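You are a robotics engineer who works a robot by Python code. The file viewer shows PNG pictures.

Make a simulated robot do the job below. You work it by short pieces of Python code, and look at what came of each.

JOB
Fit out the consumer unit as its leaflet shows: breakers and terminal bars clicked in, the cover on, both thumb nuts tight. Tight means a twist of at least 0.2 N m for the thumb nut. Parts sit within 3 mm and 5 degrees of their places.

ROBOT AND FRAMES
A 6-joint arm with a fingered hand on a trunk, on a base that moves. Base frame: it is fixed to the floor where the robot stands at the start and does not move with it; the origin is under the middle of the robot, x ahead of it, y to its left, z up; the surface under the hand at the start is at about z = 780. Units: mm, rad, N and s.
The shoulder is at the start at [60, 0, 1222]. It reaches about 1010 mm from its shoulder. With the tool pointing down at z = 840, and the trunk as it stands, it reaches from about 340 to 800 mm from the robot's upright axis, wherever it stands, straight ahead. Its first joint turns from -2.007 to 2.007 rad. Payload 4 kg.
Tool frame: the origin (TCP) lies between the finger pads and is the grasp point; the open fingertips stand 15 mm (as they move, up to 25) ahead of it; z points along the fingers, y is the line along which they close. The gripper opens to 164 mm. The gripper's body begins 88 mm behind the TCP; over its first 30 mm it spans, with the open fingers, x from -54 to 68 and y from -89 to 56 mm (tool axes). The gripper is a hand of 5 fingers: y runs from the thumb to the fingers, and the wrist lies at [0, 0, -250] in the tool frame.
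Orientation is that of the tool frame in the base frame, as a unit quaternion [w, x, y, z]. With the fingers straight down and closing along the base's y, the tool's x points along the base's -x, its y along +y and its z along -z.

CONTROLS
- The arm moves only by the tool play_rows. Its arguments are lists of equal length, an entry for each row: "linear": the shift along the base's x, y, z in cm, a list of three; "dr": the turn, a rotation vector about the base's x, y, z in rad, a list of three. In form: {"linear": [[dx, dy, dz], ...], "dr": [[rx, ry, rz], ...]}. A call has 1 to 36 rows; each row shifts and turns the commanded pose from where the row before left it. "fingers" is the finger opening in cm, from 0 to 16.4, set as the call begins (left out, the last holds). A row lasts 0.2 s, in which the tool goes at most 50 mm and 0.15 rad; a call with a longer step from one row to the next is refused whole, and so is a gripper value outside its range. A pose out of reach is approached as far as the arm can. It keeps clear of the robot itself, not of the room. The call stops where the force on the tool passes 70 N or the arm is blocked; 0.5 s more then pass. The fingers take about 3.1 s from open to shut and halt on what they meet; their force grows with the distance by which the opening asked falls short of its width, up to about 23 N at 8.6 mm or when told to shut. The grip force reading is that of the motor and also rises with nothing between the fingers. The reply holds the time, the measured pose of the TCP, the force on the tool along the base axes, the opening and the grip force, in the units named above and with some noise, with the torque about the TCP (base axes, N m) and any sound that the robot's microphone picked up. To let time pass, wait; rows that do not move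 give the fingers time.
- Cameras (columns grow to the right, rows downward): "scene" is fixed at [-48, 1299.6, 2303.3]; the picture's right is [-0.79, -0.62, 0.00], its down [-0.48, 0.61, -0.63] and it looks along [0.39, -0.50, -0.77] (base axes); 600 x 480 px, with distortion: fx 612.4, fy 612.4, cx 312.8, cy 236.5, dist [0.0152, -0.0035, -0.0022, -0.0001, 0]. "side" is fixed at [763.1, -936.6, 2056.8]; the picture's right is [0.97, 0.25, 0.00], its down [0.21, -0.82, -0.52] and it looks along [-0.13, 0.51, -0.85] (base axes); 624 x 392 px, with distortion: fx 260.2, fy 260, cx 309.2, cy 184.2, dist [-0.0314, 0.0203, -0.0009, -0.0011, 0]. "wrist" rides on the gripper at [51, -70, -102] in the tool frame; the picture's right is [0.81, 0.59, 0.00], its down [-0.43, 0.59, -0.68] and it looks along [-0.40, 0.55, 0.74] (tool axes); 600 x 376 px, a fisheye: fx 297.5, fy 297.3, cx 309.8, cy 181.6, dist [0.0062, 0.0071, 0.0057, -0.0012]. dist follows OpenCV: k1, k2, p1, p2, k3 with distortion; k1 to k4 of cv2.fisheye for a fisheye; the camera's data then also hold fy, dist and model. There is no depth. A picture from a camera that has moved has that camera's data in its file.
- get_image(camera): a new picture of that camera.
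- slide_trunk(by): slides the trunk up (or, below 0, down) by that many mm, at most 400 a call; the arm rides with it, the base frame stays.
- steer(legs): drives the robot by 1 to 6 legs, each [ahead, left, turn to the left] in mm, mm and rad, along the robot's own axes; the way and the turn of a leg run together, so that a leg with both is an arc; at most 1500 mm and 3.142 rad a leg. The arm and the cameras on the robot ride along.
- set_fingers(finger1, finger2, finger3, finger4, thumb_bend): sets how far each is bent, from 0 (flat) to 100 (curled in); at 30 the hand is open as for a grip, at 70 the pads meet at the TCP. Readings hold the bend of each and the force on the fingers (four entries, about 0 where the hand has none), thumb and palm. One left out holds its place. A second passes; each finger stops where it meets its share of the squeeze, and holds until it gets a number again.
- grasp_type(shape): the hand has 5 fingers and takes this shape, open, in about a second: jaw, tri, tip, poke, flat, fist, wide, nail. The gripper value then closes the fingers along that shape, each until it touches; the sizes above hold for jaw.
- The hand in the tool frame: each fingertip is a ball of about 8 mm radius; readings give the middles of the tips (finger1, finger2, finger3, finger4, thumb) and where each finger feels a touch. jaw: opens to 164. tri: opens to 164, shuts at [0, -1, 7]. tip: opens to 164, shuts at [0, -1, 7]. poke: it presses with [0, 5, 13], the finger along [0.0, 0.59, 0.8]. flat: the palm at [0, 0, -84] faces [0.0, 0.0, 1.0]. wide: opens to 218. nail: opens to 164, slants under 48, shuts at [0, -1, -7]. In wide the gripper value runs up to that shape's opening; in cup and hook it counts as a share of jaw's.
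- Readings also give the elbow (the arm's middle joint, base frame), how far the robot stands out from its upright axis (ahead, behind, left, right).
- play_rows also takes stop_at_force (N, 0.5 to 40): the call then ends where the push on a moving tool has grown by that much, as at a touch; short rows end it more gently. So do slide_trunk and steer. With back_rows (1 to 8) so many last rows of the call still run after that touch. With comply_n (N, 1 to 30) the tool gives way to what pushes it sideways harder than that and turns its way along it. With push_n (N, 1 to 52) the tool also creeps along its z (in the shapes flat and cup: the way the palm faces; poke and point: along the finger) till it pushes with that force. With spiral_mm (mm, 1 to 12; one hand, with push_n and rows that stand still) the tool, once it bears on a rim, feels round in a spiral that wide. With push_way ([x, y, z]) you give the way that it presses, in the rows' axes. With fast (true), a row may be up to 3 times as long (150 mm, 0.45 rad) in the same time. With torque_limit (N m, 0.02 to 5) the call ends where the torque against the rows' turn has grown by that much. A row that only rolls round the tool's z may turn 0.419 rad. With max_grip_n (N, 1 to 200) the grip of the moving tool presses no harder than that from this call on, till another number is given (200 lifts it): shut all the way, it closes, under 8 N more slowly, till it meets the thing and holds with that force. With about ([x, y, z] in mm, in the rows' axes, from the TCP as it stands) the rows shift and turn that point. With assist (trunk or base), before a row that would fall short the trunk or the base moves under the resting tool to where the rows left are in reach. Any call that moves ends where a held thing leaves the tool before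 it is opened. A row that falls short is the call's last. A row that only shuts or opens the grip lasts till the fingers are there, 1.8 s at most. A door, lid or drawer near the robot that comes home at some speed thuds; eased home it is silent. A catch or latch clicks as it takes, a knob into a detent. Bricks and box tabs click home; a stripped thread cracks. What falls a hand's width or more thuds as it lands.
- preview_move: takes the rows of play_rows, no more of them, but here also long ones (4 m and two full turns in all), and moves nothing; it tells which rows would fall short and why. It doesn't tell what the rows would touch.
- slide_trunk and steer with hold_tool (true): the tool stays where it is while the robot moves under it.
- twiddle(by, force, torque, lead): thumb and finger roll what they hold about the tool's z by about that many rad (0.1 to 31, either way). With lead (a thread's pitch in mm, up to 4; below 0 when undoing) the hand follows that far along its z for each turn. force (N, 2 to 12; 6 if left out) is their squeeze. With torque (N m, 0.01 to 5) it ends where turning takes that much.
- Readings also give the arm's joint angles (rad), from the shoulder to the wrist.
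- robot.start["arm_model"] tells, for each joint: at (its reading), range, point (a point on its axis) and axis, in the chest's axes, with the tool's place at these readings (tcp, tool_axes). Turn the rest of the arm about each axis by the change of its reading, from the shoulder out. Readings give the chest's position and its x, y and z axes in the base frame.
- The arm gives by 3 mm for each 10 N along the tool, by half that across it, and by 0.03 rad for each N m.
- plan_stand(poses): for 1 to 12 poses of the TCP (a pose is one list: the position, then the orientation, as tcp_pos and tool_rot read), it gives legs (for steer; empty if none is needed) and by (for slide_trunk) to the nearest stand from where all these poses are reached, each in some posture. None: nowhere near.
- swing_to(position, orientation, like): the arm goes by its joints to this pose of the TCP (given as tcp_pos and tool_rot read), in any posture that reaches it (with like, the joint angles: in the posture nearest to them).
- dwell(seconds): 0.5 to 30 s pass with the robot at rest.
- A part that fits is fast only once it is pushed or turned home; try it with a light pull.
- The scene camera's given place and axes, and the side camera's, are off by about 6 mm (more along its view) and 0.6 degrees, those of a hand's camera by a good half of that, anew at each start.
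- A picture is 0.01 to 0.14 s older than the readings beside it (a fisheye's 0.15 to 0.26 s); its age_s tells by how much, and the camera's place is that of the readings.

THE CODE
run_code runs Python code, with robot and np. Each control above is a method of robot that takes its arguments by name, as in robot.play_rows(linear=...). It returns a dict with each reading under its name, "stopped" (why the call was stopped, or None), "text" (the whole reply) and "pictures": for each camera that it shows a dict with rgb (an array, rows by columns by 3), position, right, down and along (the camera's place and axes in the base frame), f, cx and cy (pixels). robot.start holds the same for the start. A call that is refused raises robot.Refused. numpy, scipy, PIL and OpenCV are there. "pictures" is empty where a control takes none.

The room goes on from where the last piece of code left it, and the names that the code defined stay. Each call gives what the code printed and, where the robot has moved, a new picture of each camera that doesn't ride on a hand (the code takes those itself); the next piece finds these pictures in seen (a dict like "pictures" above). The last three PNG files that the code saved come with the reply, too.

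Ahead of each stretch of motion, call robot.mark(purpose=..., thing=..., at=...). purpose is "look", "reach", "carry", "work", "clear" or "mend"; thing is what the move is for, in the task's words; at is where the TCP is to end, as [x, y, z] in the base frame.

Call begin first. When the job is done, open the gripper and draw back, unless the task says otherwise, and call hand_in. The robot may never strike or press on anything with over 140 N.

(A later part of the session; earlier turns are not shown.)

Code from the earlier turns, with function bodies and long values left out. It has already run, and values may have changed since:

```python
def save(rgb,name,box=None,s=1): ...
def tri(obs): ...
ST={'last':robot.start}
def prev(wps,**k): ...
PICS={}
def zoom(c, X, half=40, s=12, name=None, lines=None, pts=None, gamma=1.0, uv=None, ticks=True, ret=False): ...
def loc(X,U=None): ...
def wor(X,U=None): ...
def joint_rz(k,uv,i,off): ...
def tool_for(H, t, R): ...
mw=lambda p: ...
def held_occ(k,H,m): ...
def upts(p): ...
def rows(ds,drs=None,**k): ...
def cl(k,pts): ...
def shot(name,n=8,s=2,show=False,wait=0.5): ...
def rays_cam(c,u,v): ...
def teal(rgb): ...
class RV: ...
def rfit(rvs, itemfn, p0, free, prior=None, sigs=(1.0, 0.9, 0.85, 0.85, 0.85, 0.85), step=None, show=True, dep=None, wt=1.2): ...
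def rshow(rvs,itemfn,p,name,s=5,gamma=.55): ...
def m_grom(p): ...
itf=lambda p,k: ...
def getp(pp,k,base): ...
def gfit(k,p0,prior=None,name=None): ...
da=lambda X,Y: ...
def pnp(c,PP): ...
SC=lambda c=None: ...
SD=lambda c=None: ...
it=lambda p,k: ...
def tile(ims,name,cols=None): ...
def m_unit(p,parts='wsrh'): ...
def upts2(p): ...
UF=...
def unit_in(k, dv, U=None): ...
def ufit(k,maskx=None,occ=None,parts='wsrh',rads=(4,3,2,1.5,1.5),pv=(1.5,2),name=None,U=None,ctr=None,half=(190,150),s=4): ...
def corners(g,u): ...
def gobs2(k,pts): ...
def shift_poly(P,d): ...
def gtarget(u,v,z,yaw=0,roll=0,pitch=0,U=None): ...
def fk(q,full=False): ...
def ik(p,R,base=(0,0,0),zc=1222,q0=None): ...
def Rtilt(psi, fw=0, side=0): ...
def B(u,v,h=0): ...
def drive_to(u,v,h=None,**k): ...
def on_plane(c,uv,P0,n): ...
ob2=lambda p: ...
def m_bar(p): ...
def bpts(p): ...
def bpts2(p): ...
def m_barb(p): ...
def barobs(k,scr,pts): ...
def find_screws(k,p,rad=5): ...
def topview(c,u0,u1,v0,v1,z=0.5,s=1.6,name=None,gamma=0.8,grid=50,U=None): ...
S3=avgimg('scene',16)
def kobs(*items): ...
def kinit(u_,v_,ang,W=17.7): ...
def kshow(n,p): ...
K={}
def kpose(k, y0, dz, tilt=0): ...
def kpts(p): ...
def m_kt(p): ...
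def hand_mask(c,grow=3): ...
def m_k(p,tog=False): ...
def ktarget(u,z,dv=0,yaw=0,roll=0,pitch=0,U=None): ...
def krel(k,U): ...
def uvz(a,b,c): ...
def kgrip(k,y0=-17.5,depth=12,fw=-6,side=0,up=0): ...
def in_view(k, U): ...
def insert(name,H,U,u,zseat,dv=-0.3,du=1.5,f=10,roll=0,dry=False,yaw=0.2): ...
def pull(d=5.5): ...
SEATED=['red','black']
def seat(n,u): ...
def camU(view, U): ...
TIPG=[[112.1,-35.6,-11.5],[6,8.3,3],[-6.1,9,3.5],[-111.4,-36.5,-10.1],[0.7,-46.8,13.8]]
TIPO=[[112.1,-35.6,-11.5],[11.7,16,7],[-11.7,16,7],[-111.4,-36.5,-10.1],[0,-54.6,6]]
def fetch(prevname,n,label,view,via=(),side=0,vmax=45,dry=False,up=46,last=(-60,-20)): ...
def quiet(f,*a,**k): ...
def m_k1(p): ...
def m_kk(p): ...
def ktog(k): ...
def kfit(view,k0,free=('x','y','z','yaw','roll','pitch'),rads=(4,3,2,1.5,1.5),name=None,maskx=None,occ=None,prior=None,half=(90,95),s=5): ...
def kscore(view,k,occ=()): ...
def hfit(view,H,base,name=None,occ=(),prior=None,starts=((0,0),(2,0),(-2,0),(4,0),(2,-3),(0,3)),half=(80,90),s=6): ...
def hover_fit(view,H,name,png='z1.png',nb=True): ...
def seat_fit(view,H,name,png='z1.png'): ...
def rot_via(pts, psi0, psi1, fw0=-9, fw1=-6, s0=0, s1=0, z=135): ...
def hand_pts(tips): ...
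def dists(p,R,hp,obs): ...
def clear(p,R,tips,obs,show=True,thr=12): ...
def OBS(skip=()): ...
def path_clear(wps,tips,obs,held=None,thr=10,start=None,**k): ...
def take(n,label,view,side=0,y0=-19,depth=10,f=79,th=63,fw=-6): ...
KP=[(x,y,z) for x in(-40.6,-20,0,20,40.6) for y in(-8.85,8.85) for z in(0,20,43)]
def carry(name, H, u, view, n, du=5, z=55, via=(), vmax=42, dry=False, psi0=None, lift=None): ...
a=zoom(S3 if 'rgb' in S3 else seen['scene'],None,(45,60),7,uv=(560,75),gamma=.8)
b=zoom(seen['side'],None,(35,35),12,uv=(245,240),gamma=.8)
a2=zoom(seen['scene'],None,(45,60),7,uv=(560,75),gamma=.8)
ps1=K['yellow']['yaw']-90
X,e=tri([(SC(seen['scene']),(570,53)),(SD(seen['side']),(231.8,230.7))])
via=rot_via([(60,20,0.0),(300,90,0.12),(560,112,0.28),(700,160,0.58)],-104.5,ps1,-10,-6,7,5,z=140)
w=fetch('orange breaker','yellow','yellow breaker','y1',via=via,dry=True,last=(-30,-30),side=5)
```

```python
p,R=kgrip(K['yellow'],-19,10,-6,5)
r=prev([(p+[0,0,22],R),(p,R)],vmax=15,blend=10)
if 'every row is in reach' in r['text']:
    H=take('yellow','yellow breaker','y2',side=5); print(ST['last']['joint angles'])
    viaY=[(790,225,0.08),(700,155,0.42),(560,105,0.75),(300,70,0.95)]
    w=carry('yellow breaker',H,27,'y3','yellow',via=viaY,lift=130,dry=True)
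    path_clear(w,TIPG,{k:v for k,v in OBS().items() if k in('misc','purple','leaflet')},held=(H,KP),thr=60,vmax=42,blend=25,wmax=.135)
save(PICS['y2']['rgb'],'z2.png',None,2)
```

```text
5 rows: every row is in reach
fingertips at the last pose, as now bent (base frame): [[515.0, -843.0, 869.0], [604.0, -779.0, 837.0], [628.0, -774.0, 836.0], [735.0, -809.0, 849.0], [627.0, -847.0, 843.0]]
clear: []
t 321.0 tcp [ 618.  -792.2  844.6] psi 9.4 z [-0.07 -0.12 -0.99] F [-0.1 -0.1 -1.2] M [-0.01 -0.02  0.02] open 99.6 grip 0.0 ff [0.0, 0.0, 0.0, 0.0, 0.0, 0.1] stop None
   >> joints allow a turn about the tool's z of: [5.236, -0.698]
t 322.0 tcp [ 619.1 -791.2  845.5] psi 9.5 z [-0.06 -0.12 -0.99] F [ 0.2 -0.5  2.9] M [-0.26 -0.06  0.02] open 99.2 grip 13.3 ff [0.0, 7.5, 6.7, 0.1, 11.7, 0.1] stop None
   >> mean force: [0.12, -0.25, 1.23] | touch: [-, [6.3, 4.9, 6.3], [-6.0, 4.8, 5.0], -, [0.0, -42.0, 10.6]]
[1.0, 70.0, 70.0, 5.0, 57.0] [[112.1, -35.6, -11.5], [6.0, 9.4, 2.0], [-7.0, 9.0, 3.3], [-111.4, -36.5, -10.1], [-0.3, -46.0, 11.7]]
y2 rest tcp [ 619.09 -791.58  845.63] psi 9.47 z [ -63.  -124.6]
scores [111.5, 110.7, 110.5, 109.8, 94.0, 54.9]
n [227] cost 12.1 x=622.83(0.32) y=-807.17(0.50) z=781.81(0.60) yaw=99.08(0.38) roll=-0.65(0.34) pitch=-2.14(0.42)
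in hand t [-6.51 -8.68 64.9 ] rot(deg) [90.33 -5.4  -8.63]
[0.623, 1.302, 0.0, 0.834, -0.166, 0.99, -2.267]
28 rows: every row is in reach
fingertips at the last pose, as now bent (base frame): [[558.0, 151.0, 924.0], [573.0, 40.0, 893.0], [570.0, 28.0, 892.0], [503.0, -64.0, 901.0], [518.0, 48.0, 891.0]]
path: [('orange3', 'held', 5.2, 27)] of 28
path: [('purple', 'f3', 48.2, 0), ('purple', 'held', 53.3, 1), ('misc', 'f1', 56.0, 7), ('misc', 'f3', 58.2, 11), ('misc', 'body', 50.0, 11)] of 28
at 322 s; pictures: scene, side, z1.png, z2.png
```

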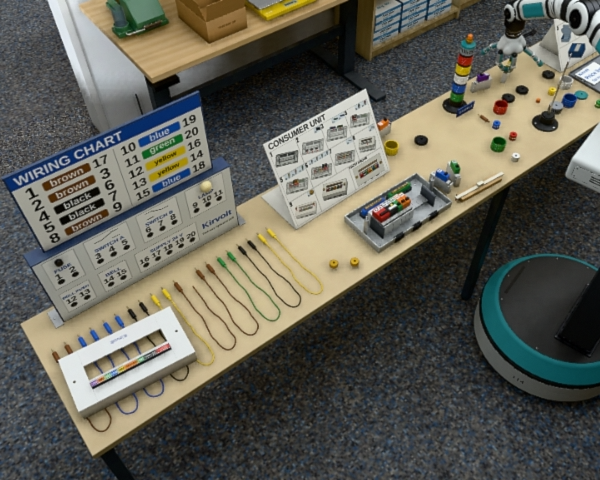

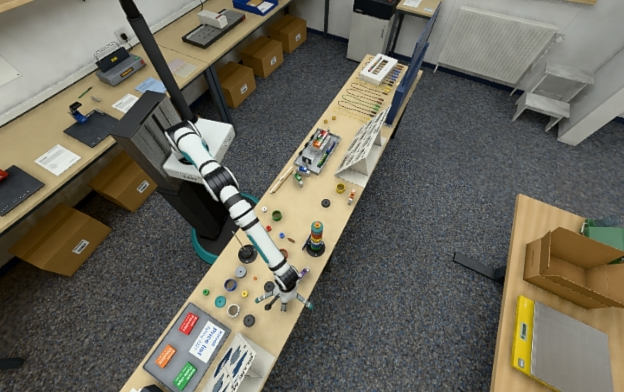

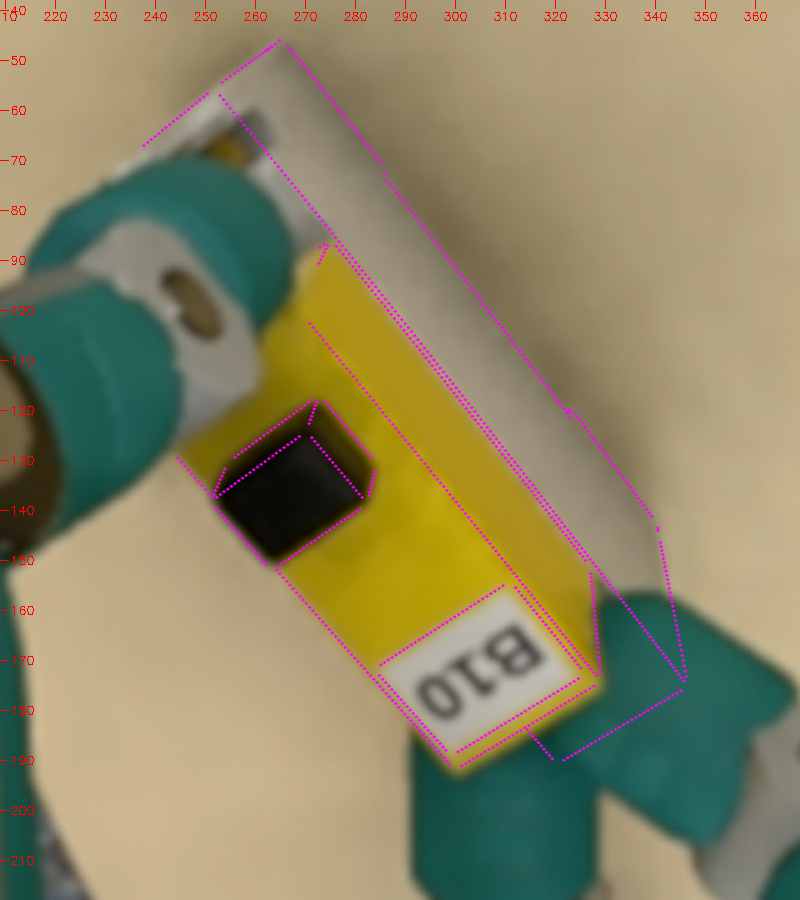

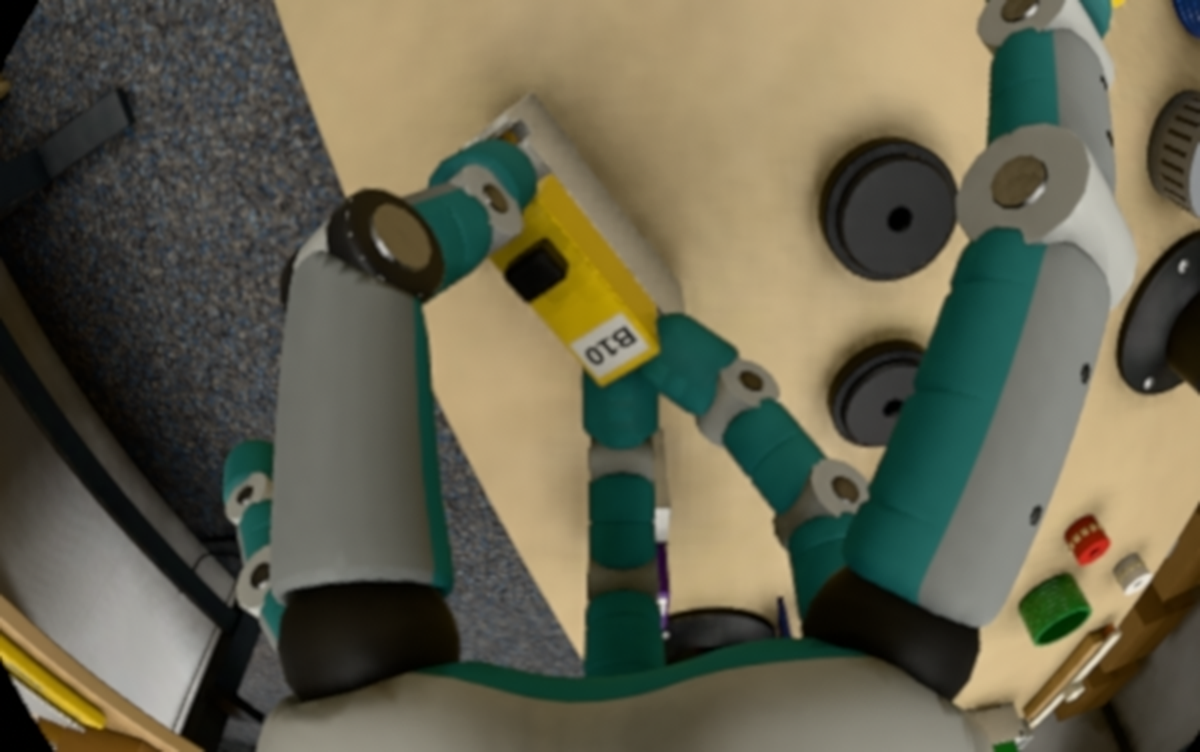

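```python
carry('yellow breaker',H,27,'y3','yellow',via=viaY,lift=130)
k3,H,u3,kn=hover_fit('y3',H,'yellow')
pp,RR=tool_for(H,*ktarget(27,14.2)); clear(pp,RR,TIPG,OBS(['yellow']),thr=12)
```

```text
28 rows: every row is in reach
fingertips at the last pose, as now bent (base frame): [[558.0, 151.0, 924.0], [573.0, 40.0, 893.0], [570.0, 28.0, 892.0], [503.0, -64.0, 901.0], [518.0, 48.0, 891.0]]
path: [('orange3', 'held', 5.2, 27)] of 28
t 328.8 tcp [564.5  35.8 896.5] psi -103.6 z [-0.12  0.13 -0.98] F [-0.3 -1.5 -0.6] M [0.04 0.   0.03] open 99.3 grip 13.6 ff [0.0, 7.9, 7.3, 0.0, 11.7, 0.0] stop None
   >> touch: [-, [6.4, 4.7, 6.7], [-6.7, 5.3, 6.9], -, [0.3, -40.6, 9.0]] | joints allow a turn about the tool's z of: [2.269, -3.665]
t 329.3 tcp [564.6  35.8 896.5] psi -103.5 z [-0.11  0.13 -0.98] F [ 0.4 -1.   0. ] M [-0.04 -0.02 -0.02] open 99.3 grip 13.4 ff [0.0, 8.1, 7.2, 0.0, 11.7, 0.1] stop None
   >> mean force: [0.13, 0.23, -1.25] | touch: [-, [6.4, 5.0, 7.2], [-5.1, 5.1, 7.3], -, [-0.3, -40.8, 8.5]]
y3 rest tcp [563.86  37.84 895.25] psi -103.51 z [-113.7  127.3]
[1.0, 70.0, 70.0, 5.0, 57.0] [[112.1, -35.6, -11.5], [6.9, 9.4, 2.2], [-6.1, 10.6, 2.6], [-111.4, -36.5, -10.1], [-0.3, -46.0, 11.7]]
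scores [106.3, 106.0, 105.2, 105.0, 93.3, 61.2]
n [214] cost 13.5 x=548.22(0.43) y=41.64(0.30) z=831.41(0.70) yaw=-13.68(0.33) roll=0.27(0.29) pitch=-1.95(0.40)
in hand t [-6.33 -6.94 65.16] rot(deg) [ 90.81  -5.37 -10.02]
n [220] cost 12.4 
    y3 [ 0.17 -0.26  2.25  0.28  0.4  -0.82]
n [197] cost 8.2 x=550.97(0.20) y=63.41(0.21) z=792.52(0.93) yaw=-13.42(0.44)
    y3 [-0. -0. -0. -0.  0.  0.]
orange3 in unit: u 8.88 v -7.65 z 14.98  rot about u,v,z [-0.   -0.    0.73]
yellow in unit: u 30.67 v -5.01 z 53.87  rot about u,v,z [1.96 0.27 0.47]
clear: [('red', 'f1', 7.6), ('orange3', 'f2', -2.6), ('orange3', 'f3', 7.8), ('orange3', 'th', 2.6), ('unit', 'f4', 12.0)]
at 329 s; pictures: scene, side, z1.png
```

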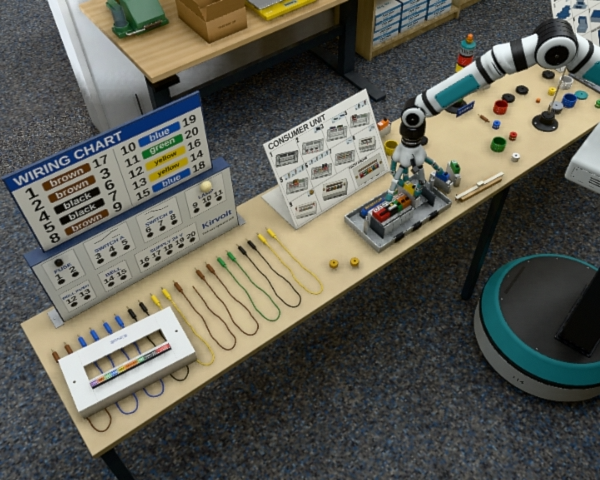

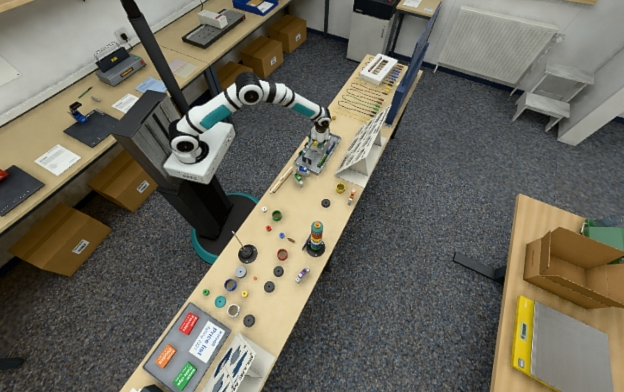

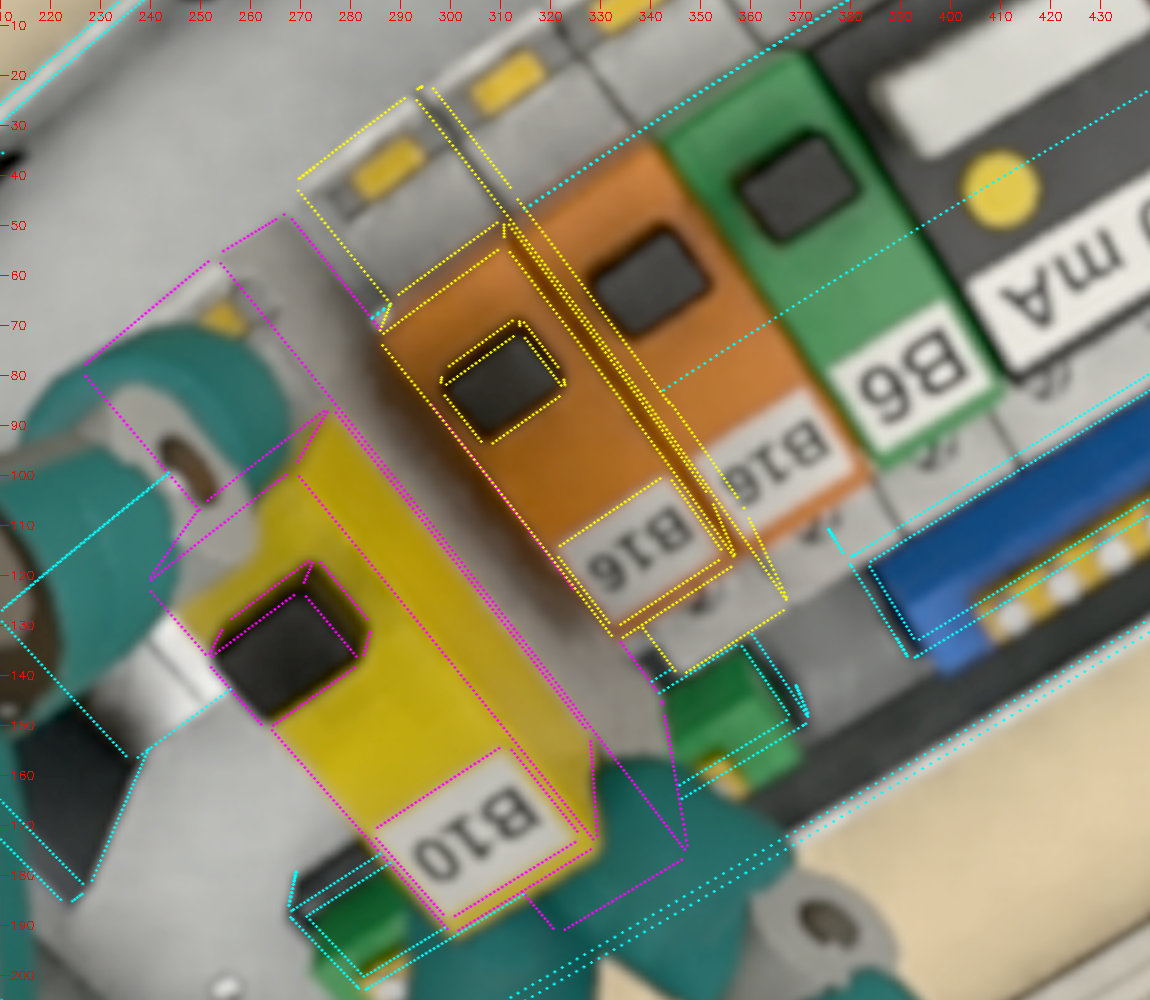

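```python
r=insert('yellow breaker',H,u3,27.1,15.0,dv=-0.3)
if 'snap' in r['text']:
    r=pull(); c=shot('y4',wait=0); k4,u4,kn=seat_fit('y4',H,'yellow')
```

```text
move [ -3.8   -0.55 -33.46] turn [ 0.2   1.96 -0.27]
t 330.5 tcp [565.2  40.7 862.8] psi -104.1 z [-0.15  0.13 -0.98] F [ 0.9 -0.1 -2.1] M [-0.01  0.    0.01] open 99.3 grip 13.3 ff [0.0, 8.0, 7.3, 0.0, 11.7, 0.0] stop None
   >> touch: [-, [6.1, 5.1, 6.4], [-5.6, 5.2, 7.5], -, [0.3, -41.1, 9.0]] | joints allow a turn about the tool's z of: [2.269, -3.665]
t 332.2 tcp [565.2  41.4 855.9] psi -103.9 z [-0.15  0.13 -0.98] F [0.5 1.5 0.6] M [-0.01 -0.03 -0.06] open 99.3 grip 14.7 ff [0.1, 8.8, 7.4, 0.1, 12.0, 0.1] stop stopped in row 6: the force on the tool changed by as much as was asked; the commanded pose now lies on the row's line, as far along as the tool got
   >> touch: [-, [7.2, 4.7, 6.4], [-5.0, 5.1, 7.5], -, [0.0, -41.9, 8.1]] | joints allow a turn about the tool's z of: [2.269, -3.665] | heard: snap | stopped in row 6: the force on the tool changed by as much as was asked; the commanded pose now lies on the row's line, as far along as the tool got
t 333.2 tcp [563.8  41.1 857.3] psi -104.1 z [-0.14  0.13 -0.98] F [  1.4   4.1 -10.4] M [-0.06 -0.22 -0.12] open 99.2 grip 12.9 ff [0.0, 8.3, 7.0, 0.0, 11.1, 0.1] stop None
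   >> mean force: [1.3, 4.26, -10.1] | touch: [-, [6.7, 5.6, 6.8], [-5.8, 6.0, 6.7], -, [-0.1, -40.7, 9.3]] | joints allow a turn about the tool's z of: [2.269, -3.665]
y4 rest tcp [562.86  40.61 857.91] psi -104.15 z [-142.7  128.4]
n [214] cost 11.0 
    y4 [ 0.65  0.45  0.67 -0.02 -0.35 -0.47]
n [185] cost 11.8 x=546.14(0.21) y=44.80(0.31) z=792.43(0.70) yaw=-14.16(0.59)
    y4 [-0. -0.  0. -0.  0.  0.]
n [258] cost 15.6 x=550.48(0.13) y=62.52(0.17) z=792.58(0.51) yaw=-13.33(0.43)
    y4 [-0. -0.  0. -0.  0.  0.]
orange3 in unit: u 8.92 v -7.61 z 13.45  rot about u,v,z [ 0.   -0.    0.85]
yellow in unit: u 27.17 v -7.48 z 13.29  rot about u,v,z [0.02 0.03 0.03]
at 333 s; pictures: scene, side, z1.png
```

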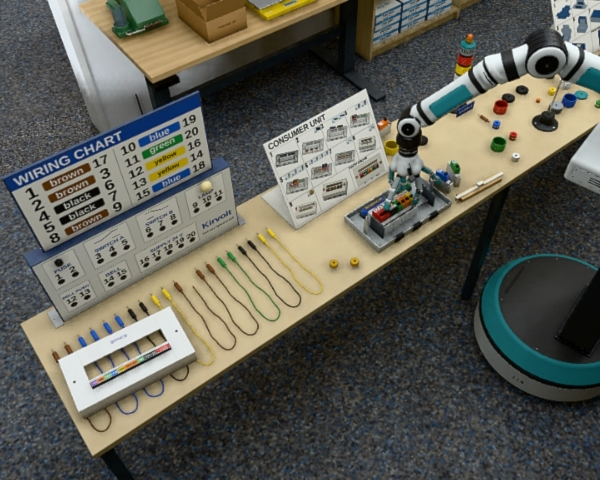

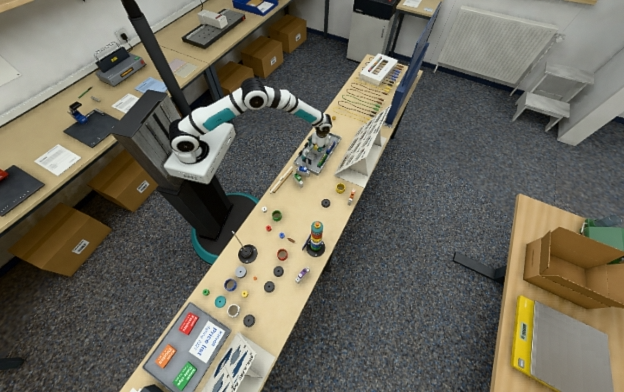

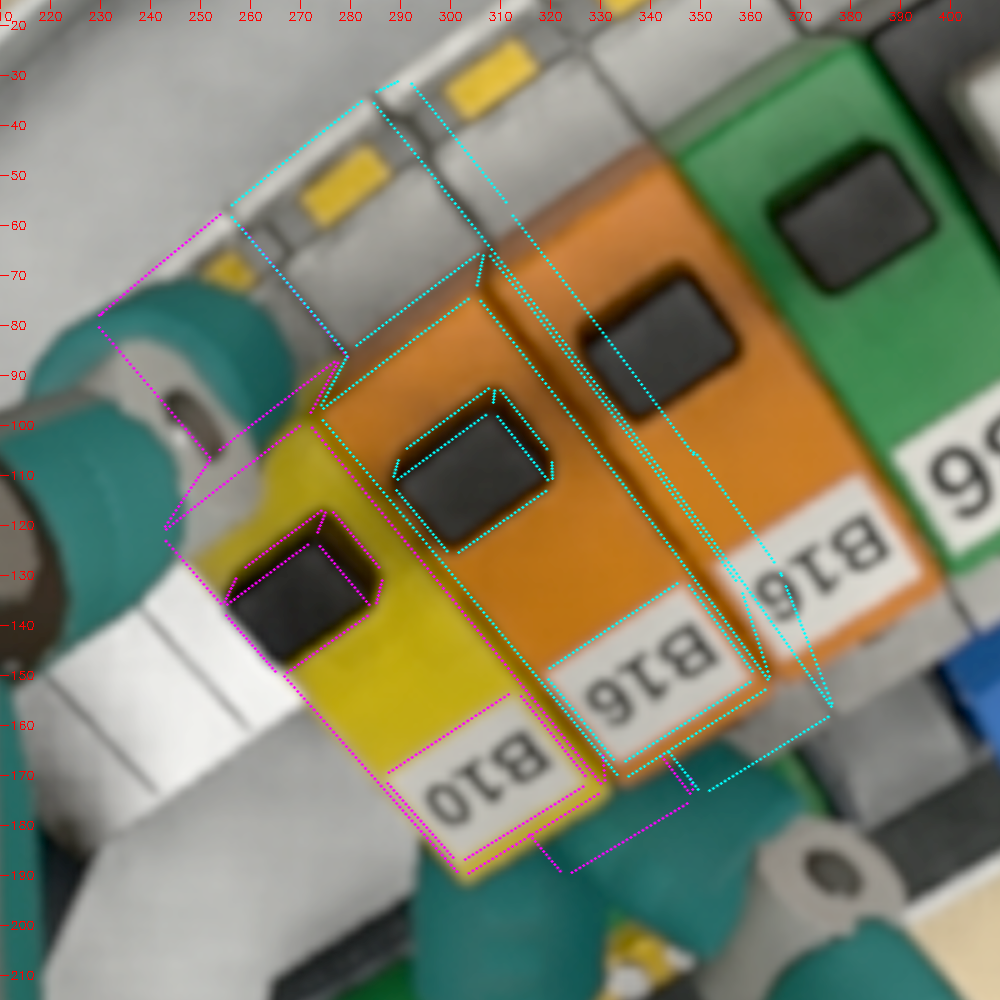

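```python
seat('yellow',27); SEATED.append('yellow')
via=[(wor([80,14,135],UF),None)]
w=fetch('yellow breaker','blue','blue breaker','u1',via=via,dry=True,last=(-30,-3),side=5)
path_clear(w,TIPO,OBS(['yellow']),thr=20,vmax=45,blend=25)
```

```text
7 rows: every row is in reach
fingertips at the last pose, as now bent (base frame): [[511.0, -13.0, 918.0], [547.0, -119.0, 889.0], [546.0, -132.0, 887.0], [493.0, -234.0, 897.0], [491.0, -121.0, 886.0]]
path: [('red', 'f1', 15.9, 0), ('black', 'f1', 19.2, 0), ('orange2', 'f2', 10.9, 0), ('orange3', 'f2', 1.9, 0), ('orange3', 'f3', 15.4, 0), ('orange3', 'th', 12.2, 0), ('unit', 'f4', 16.2, 0)] of 7
at 333 s; pictures: scene, side
```

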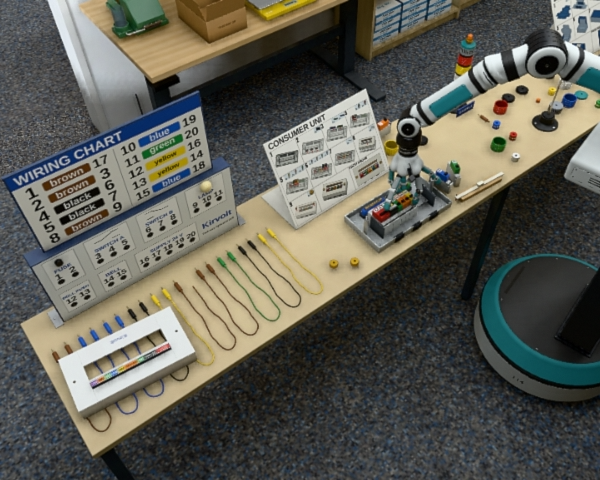

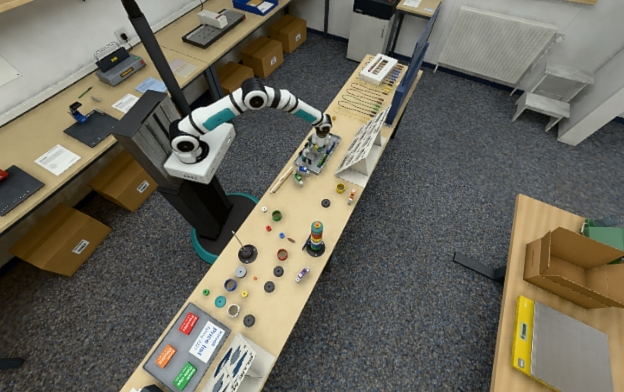

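```python
fetch('yellow breaker','blue','blue breaker','u1',via=via,last=(-30,-3),side=5,vmax=36)
```

```text
8 rows: every row is in reach
fingertips at the last pose, as now bent (base frame): [[511.0, -13.0, 918.0], [547.0, -119.0, 889.0], [546.0, -132.0, 888.0], [493.0, -234.0, 897.0], [491.0, -121.0, 886.0]]
t 334.5 tcp [564.   39.4 862. ] psi -104.1 z [-0.15  0.13 -0.98] F [-0.4 -0.1  0.6] M [ 0.01 -0.01  0.03] open 99.7 grip 0.1 ff [0.1, 0.1, 0.0, 0.0, 0.1, 0.1] stop None
   >> mean force: [0.28, 0.61, -2.52]
[[112.1, -35.6, -11.5], [12.2, 16.5, 6.5], [-12.0, 17.4, 6.2], [-111.4, -36.5, -10.1], [0.1, -55.8, 7.9]]
t 336.5 tcp [ 535.  -124.9  890.3] psi -94.3 z [-0.1   0.1  -0.99] F [-0.1 -0.5  0.7] M [0.   0.03 0.03] open 99.6 grip 0.1 ff [0.0, 0.0, 0.0, 0.0, 0.0, 0.0] stop None
   >> joints allow a turn about the tool's z of: [2.618, -3.316]
t 337.0 tcp [ 535.1 -124.7  890.4] psi -94.5 z [-0.1   0.09 -0.99] F [ 0.   0.3 -0.3] M [-0.02  0.02 -0.01] open 99.6 grip 0.1 ff [0.0, 0.0, 0.0, 0.0, 0.0, 0.1] stop None
   >> mean force: [-0.13, 0.03, 0.0]
u1 rest tcp [ 534.2  -124.49  889.18] psi -94.42 z [-98.   92.6]
[1.0, 64.0, 64.0, 5.0, 47.0] [[112.1, -35.6, -11.5], [12.2, 16.5, 6.5], [-12.0, 17.4, 6.2], [-111.4, -36.5, -10.1], [0.6, -55.1, 7.1]]
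n [208] cost 6.8 x=516.49(0.16) y=-120.39(0.20) z=780.17(0.58) yaw=-4.29(0.37)
    u1 [-0. -0.  0. -0. -0. -0.]
blue u 195.3 v 3.7 ang 99.9
at 337 s; pictures: scene, side, u1.png, z1.png
```

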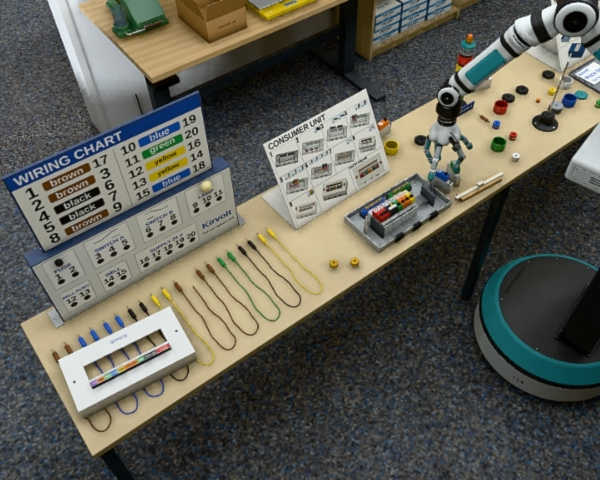

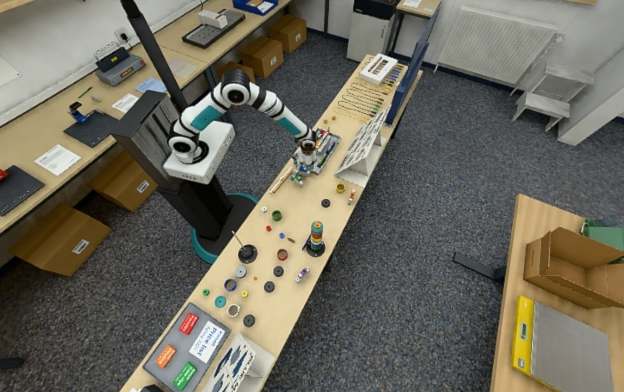

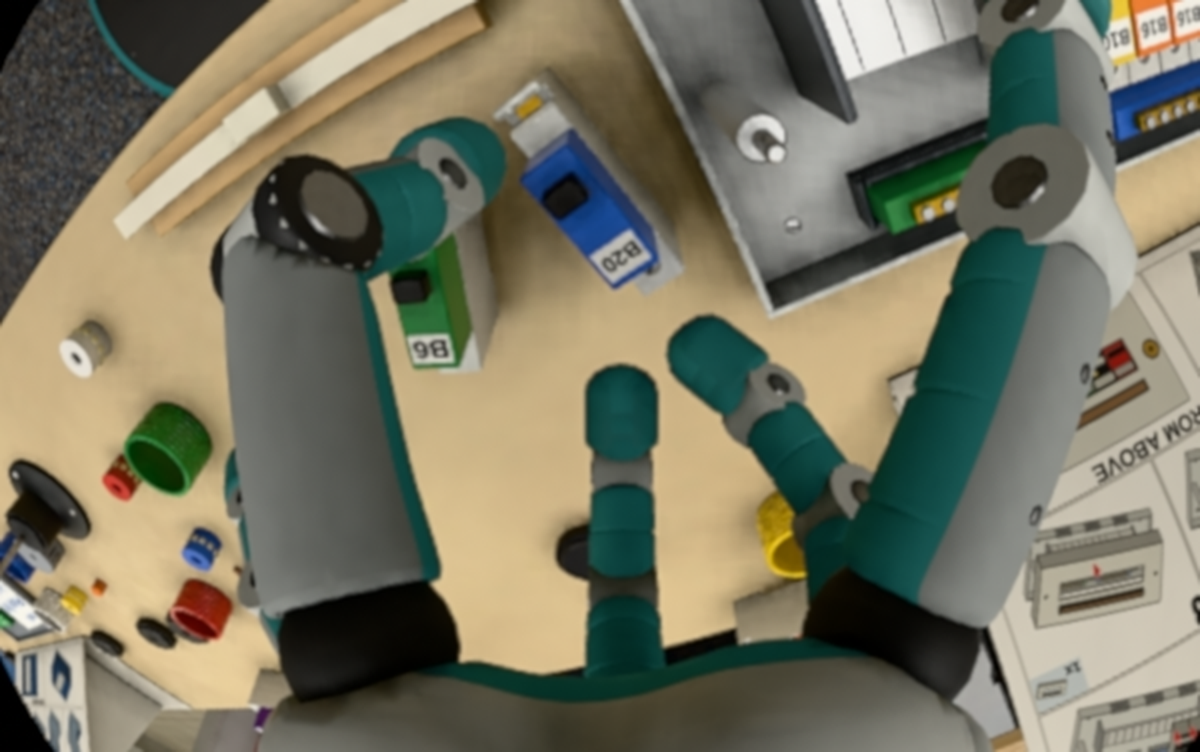

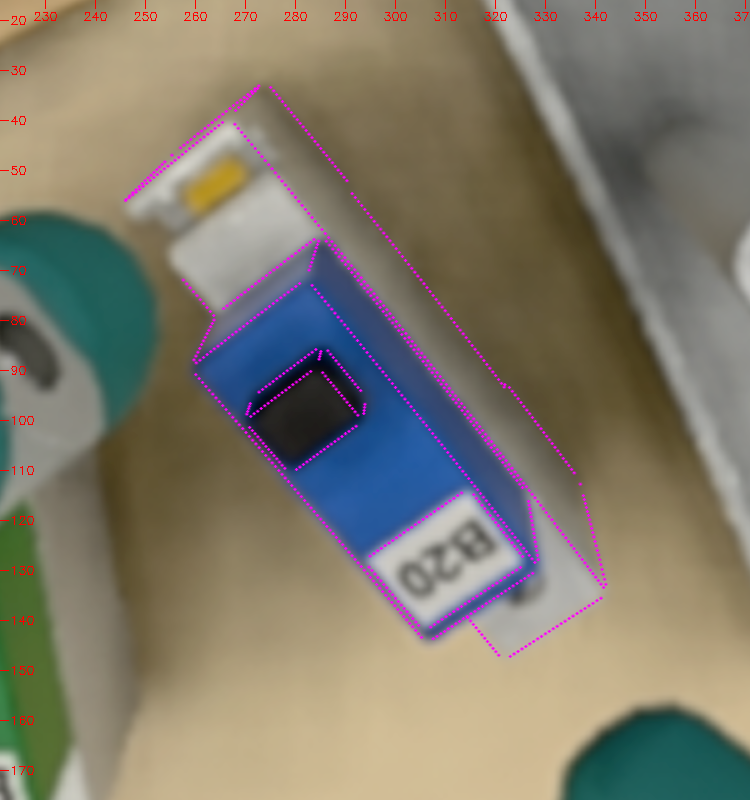

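```python
H=take('blue','blue breaker','u2',side=5)
w=carry('blue breaker',H,45,'u3','blue',dry=True,vmax=36)
```

```text
clear: []
t 338.3 tcp [ 539.3 -122.3  843.7] psi -94.3 z [-0.1   0.09 -0.99] F [-0.1 -0.5 -0.1] M [ 0.01 -0.01 -0.01] open 99.6 grip 0.1 ff [0.0, 0.0, 0.0, 0.1, 0.0, 0.0] stop None
   >> joints allow a turn about the tool's z of: [2.618, -3.142]
t 339.4 tcp [ 538.  -122.6  845.6] psi -94.3 z [-0.11  0.09 -0.99] F [-0.5  0.8  3. ] M [-0.02  0.27  0.02] open 99.3 grip 12.3 ff [0.0, 6.7, 6.3, 0.1, 11.4, 0.0] stop None
   >> mean force: [-0.5, 0.04, 1.26] | touch: [-, [6.4, 4.4, 5.5], [-5.9, 4.9, 4.3], -, [0.6, -40.8, 10.0]]
[1.0, 70.0, 70.0, 5.0, 58.0] [[112.1, -35.6, -11.5], [6.3, 8.8, 2.6], [-6.6, 10.2, 2.9], [-111.4, -36.5, -10.1], [-0.1, -46.3, 12.2]]
u2 rest tcp [ 537.52 -122.82  846.04] psi -94.33 z [-106.5   92.3]
scores [104.6, 104.4, 103.7, 103.4, 63.2, 52.4]
n [231] cost 10.5 x=522.37(0.59) y=-122.47(0.32) z=781.27(0.61) yaw=-4.53(0.37) roll=-0.18(0.29) pitch=-2.71(0.50)
in hand t [-6.34 -7.68 65.77] rot(deg) [90.59 -5.04 -9.21]
9 rows: every row is in reach
fingertips at the last pose, as now bent (base frame): [[554.0, 135.0, 923.0], [569.0, 25.0, 893.0], [567.0, 11.0, 891.0], [498.0, -80.0, 901.0], [513.0, 32.0, 891.0]]
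path: [('yellow', 'held', 5.1, 8), ('unit', 'held', 5.9, 4)] of 9
at 339 s; pictures: scene, side, z1.png
```

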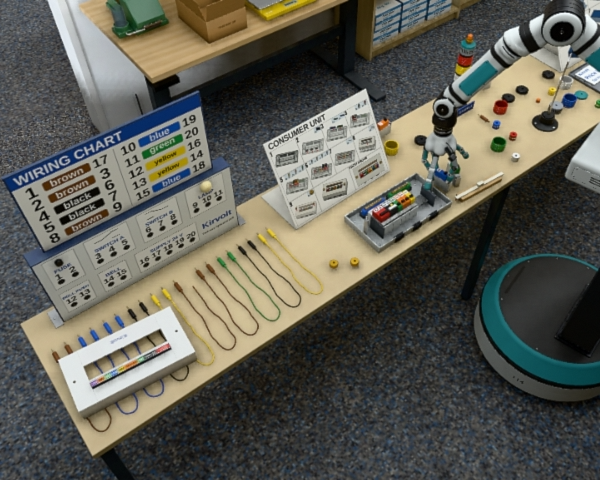

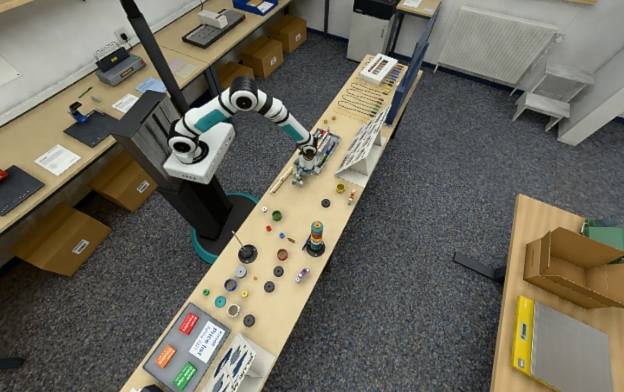

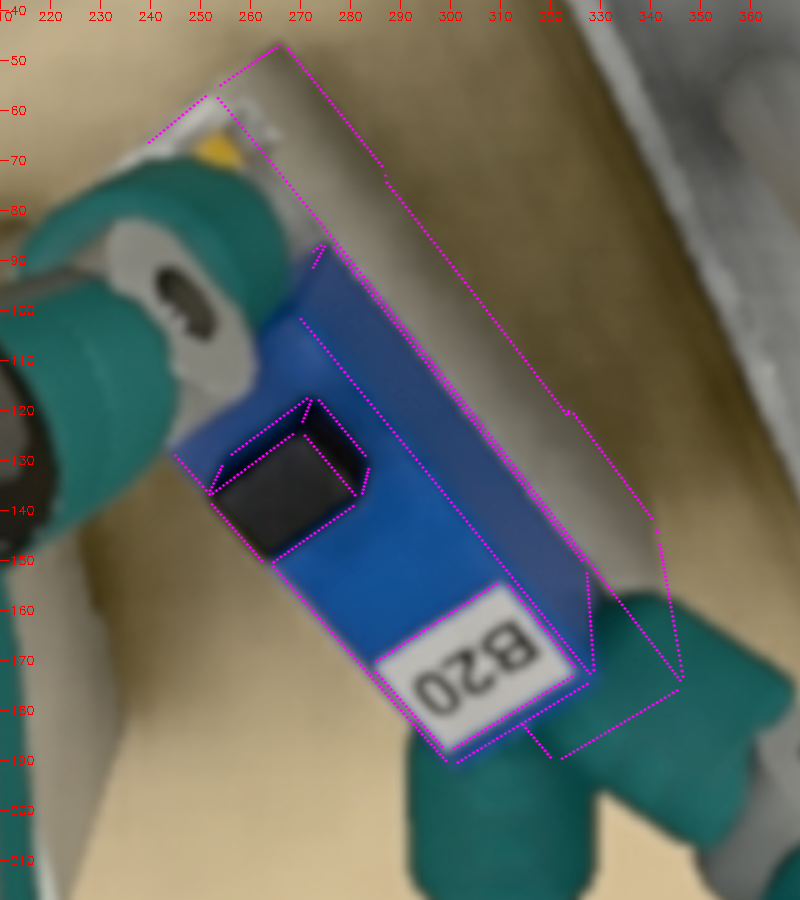

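```python
carry('blue breaker',H,45,'u3','blue',vmax=33,lift=180)
k3,H,u3,kn=hover_fit('u3',H,'blue')
pp,RR=tool_for(H,*ktarget(45,14.2)); clear(pp,RR,TIPG,OBS(['blue']),thr=12)
```

```text
11 rows: every row is in reach
fingertips at the last pose, as now bent (base frame): [[554.0, 135.0, 923.0], [569.0, 25.0, 892.0], [567.0, 11.0, 891.0], [498.0, -80.0, 901.0], [513.0, 32.0, 891.0]]
path: [('yellow', 'held', 5.1, 10)] of 11
t 342.0 tcp [558.7  19.8 895.7] psi -103.6 z [-0.13  0.12 -0.98] F [-0.3 -0.8 -1. ] M [ 0.01 -0.03  0.02] open 99.3 grip 13.4 ff [0.0, 7.5, 7.0, 0.1, 11.5, 0.1] stop None
   >> touch: [-, [7.0, 5.0, 6.6], [-6.8, 4.3, 7.3], -, [-0.2, -40.7, 7.6]] | joints allow a turn about the tool's z of: [2.269, -3.665]
t 342.5 tcp [558.7  19.7 895.9] psi -103.7 z [-0.13  0.12 -0.98] F [-0.3  0.   0.2] M [-0.01 -0.04  0.01] open 99.3 grip 12.5 ff [0.0, 7.5, 7.1, 0.1, 11.5, 0.1] stop None
   >> mean force: [0.36, 0.07, -0.91] | touch: [-, [7.0, 4.2, 7.2], [-6.5, 4.7, 6.8], -, [-0.4, -40.7, 8.3]]
u3 rest tcp [559.17  19.99 896.34] psi -103.66 z [-125.8  119.8]
[1.0, 70.0, 70.0, 5.0, 58.0] [[112.1, -35.6, -11.5], [7.2, 10.2, 3.4], [-6.6, 10.2, 2.9], [-111.4, -36.5, -10.1], [0.1, -45.7, 13.3]]
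scores [96.7, 95.4, 95.2, 94.9, 85.6, 50.2]
n [214] cost 10.2 x=543.24(0.45) y=23.67(0.33) z=832.18(0.75) yaw=-14.17(0.36) roll=-0.01(0.32) pitch=-1.89(0.40)
in hand t [-5.89 -6.46 65.63] rot(deg) [ 90.42  -4.99 -10.59]
n [213] cost 12.1 
    u3 [-0.18  0.36  1.74  0.05  0.09 -0.43]
n [184] cost 10.1 x=547.16(0.22) y=45.83(0.22) z=792.93(1.05) yaw=-13.84(0.45)
    u3 [-0. -0. -0. -0.  0.  0.]
yellow in unit: u 26.29 v -7.55 z 14.87  rot about u,v,z [ 0.   -0.    0.33]
blue in unit: u 48.73 v -5.93 z 54.12  rot about u,v,z [ 1.9  -0.01  0.01]
clear: [('yellow', 'f2', -2.5), ('yellow', 'f3', 7.7), ('yellow', 'th', 2.8), ('red', 'f1', 9.7), ('black', 'f1', 7.6), ('unit', 'f4', 10.2)]
at 343 s; pictures: scene, side, z1.png
```

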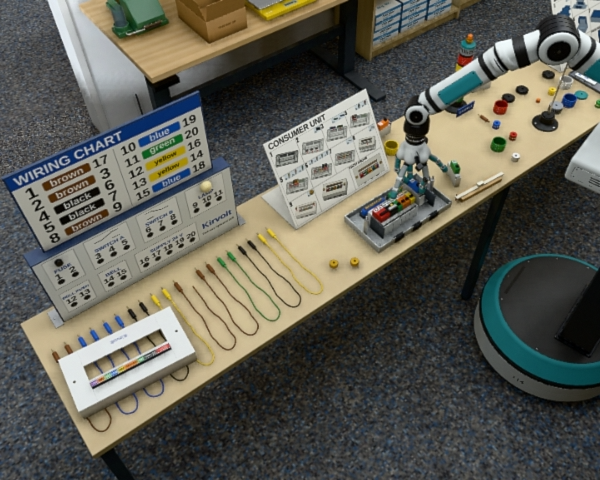

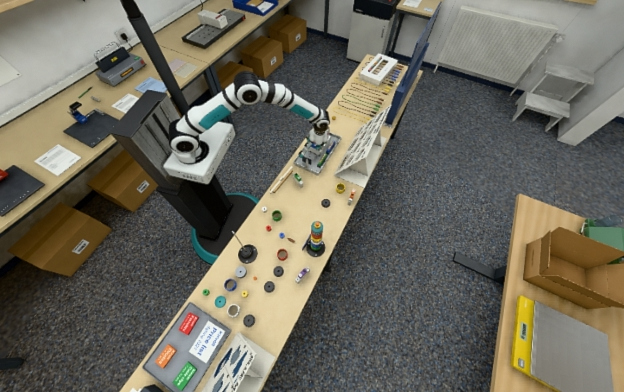

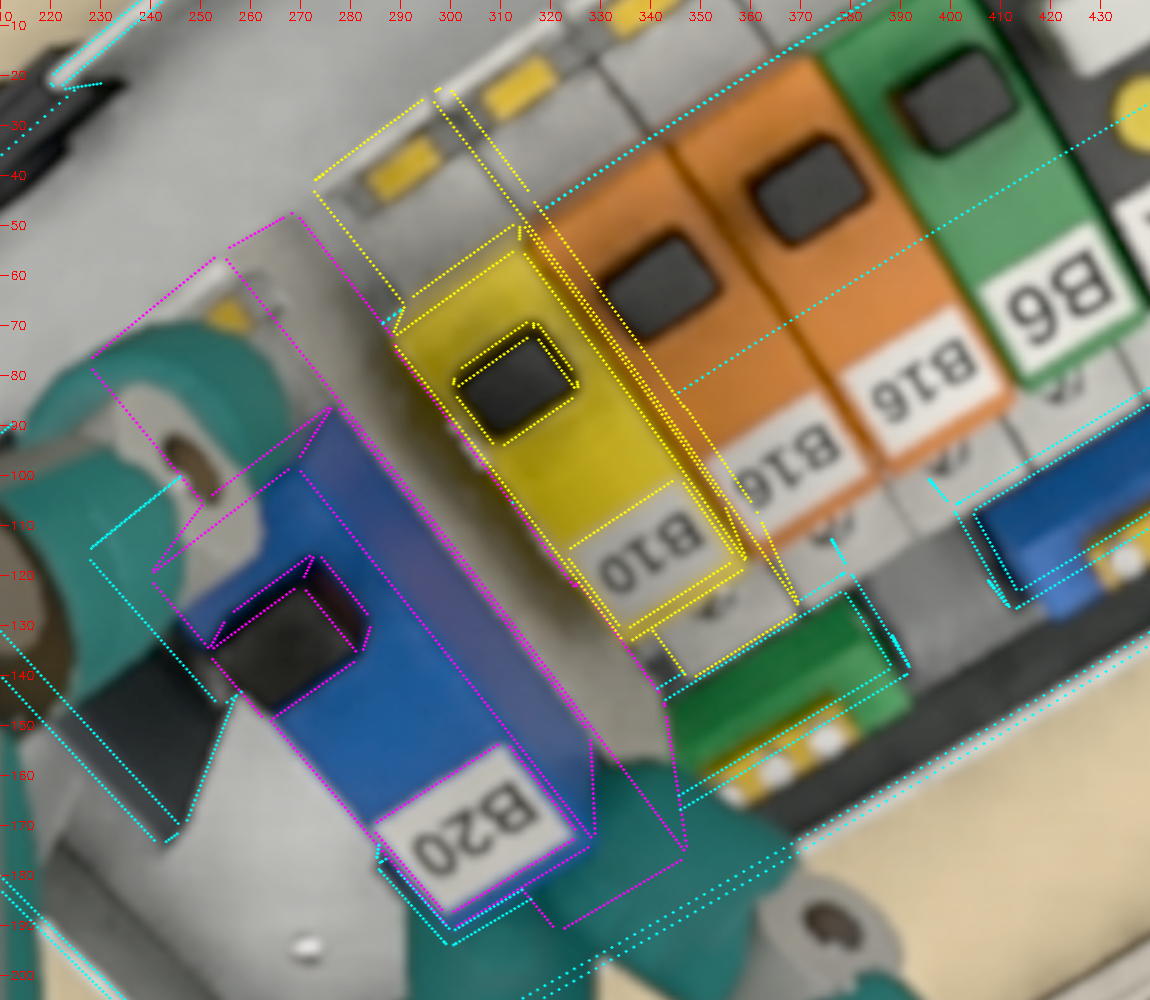

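```python
r=insert('blue breaker',H,u3,44.6,14.9,dv=-0.2)
if 'snap' in r['text']:
    r=pull(5); c=shot('u4',wait=0); k4,u4,kn=seat_fit('u4',H,'blue')
```

```text
move [ -4.18   0.43 -33.79] turn [0.47 1.83 0.19]
t 343.8 tcp [560.3  23.1 863.2] psi -103.6 z [-0.16  0.13 -0.98] F [-0.5 -0.4 -1.7] M [ 0.   -0.03 -0.03] open 99.3 grip 12.9 ff [0.0, 7.6, 7.1, 0.0, 11.6, 0.0] stop None
   >> touch: [-, [6.7, 4.4, 7.0], [-5.6, 5.1, 6.9], -, [-0.1, -41.0, 7.4]] | joints allow a turn about the tool's z of: [2.269, -3.491]
t 345.4 tcp [561.1  22.9 855.9] psi -103.6 z [-0.16  0.13 -0.98] F [-1.2 -1.   1.7] M [0.01 0.04 0.04] open 99.4 grip 13.2 ff [0.1, 7.0, 7.7, 0.0, 12.1, 0.0] stop stopped in row 5: the force on the tool changed by as much as was asked; the commanded pose now lies on the row's line, as far along as the tool got
   >> touch: [-, [7.0, 5.4, 7.4], [-6.7, 4.6, 8.2], -, [-0.6, -41.6, 8.8]] | joints allow a turn about the tool's z of: [2.269, -3.491] | heard: snap | stopped in row 5: the force on the tool changed by as much as was asked; the commanded pose now lies on the row's line, as far along as the tool got
t 346.2 tcp [560.   23.1 857.5] psi -103.5 z [-0.15  0.13 -0.98] F [-0.8 -1.5 -8.4] M [-0.03 -0.17  0.03] open 99.3 grip 12.8 ff [0.0, 6.9, 6.8, 0.0, 11.3, 0.0] stop None
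   >> mean force: [-1.11, -0.93, -7.95] | touch: [-, [6.2, 4.9, 7.4], [-7.0, 4.6, 7.5], -, [-0.4, -40.5, 9.3]] | joints allow a turn about the tool's z of: [2.269, -3.491]
u4 rest tcp [560.09  23.39 857.15] psi -103.66 z [-152.4  129.3]
n [194] cost 13.7 
    u4 [-0.15  0.51  1.23 -0.12  0.12 -0.03]
n [185] cost 10.8 x=542.04(0.16) y=27.97(0.34) z=793.93(0.73) yaw=-15.00(0.46)
    u4 [ 0. -0. -0. -0.  0.  0.]
n [255] cost 15.8 x=546.52(0.15) y=44.89(0.20) z=793.30(0.64) yaw=-14.63(0.40)
    u4 [ 0.  0. -0. -0.  0.  0.]
yellow in unit: u 27.20 v -7.99 z 14.71  rot about u,v,z [ 0.   -0.   -0.43]
blue in unit: u 44.71 v -8.18 z 15.35  rot about u,v,z [-0.01 -0.   -0.81]
at 346 s; pictures: scene, side, z1.png
```

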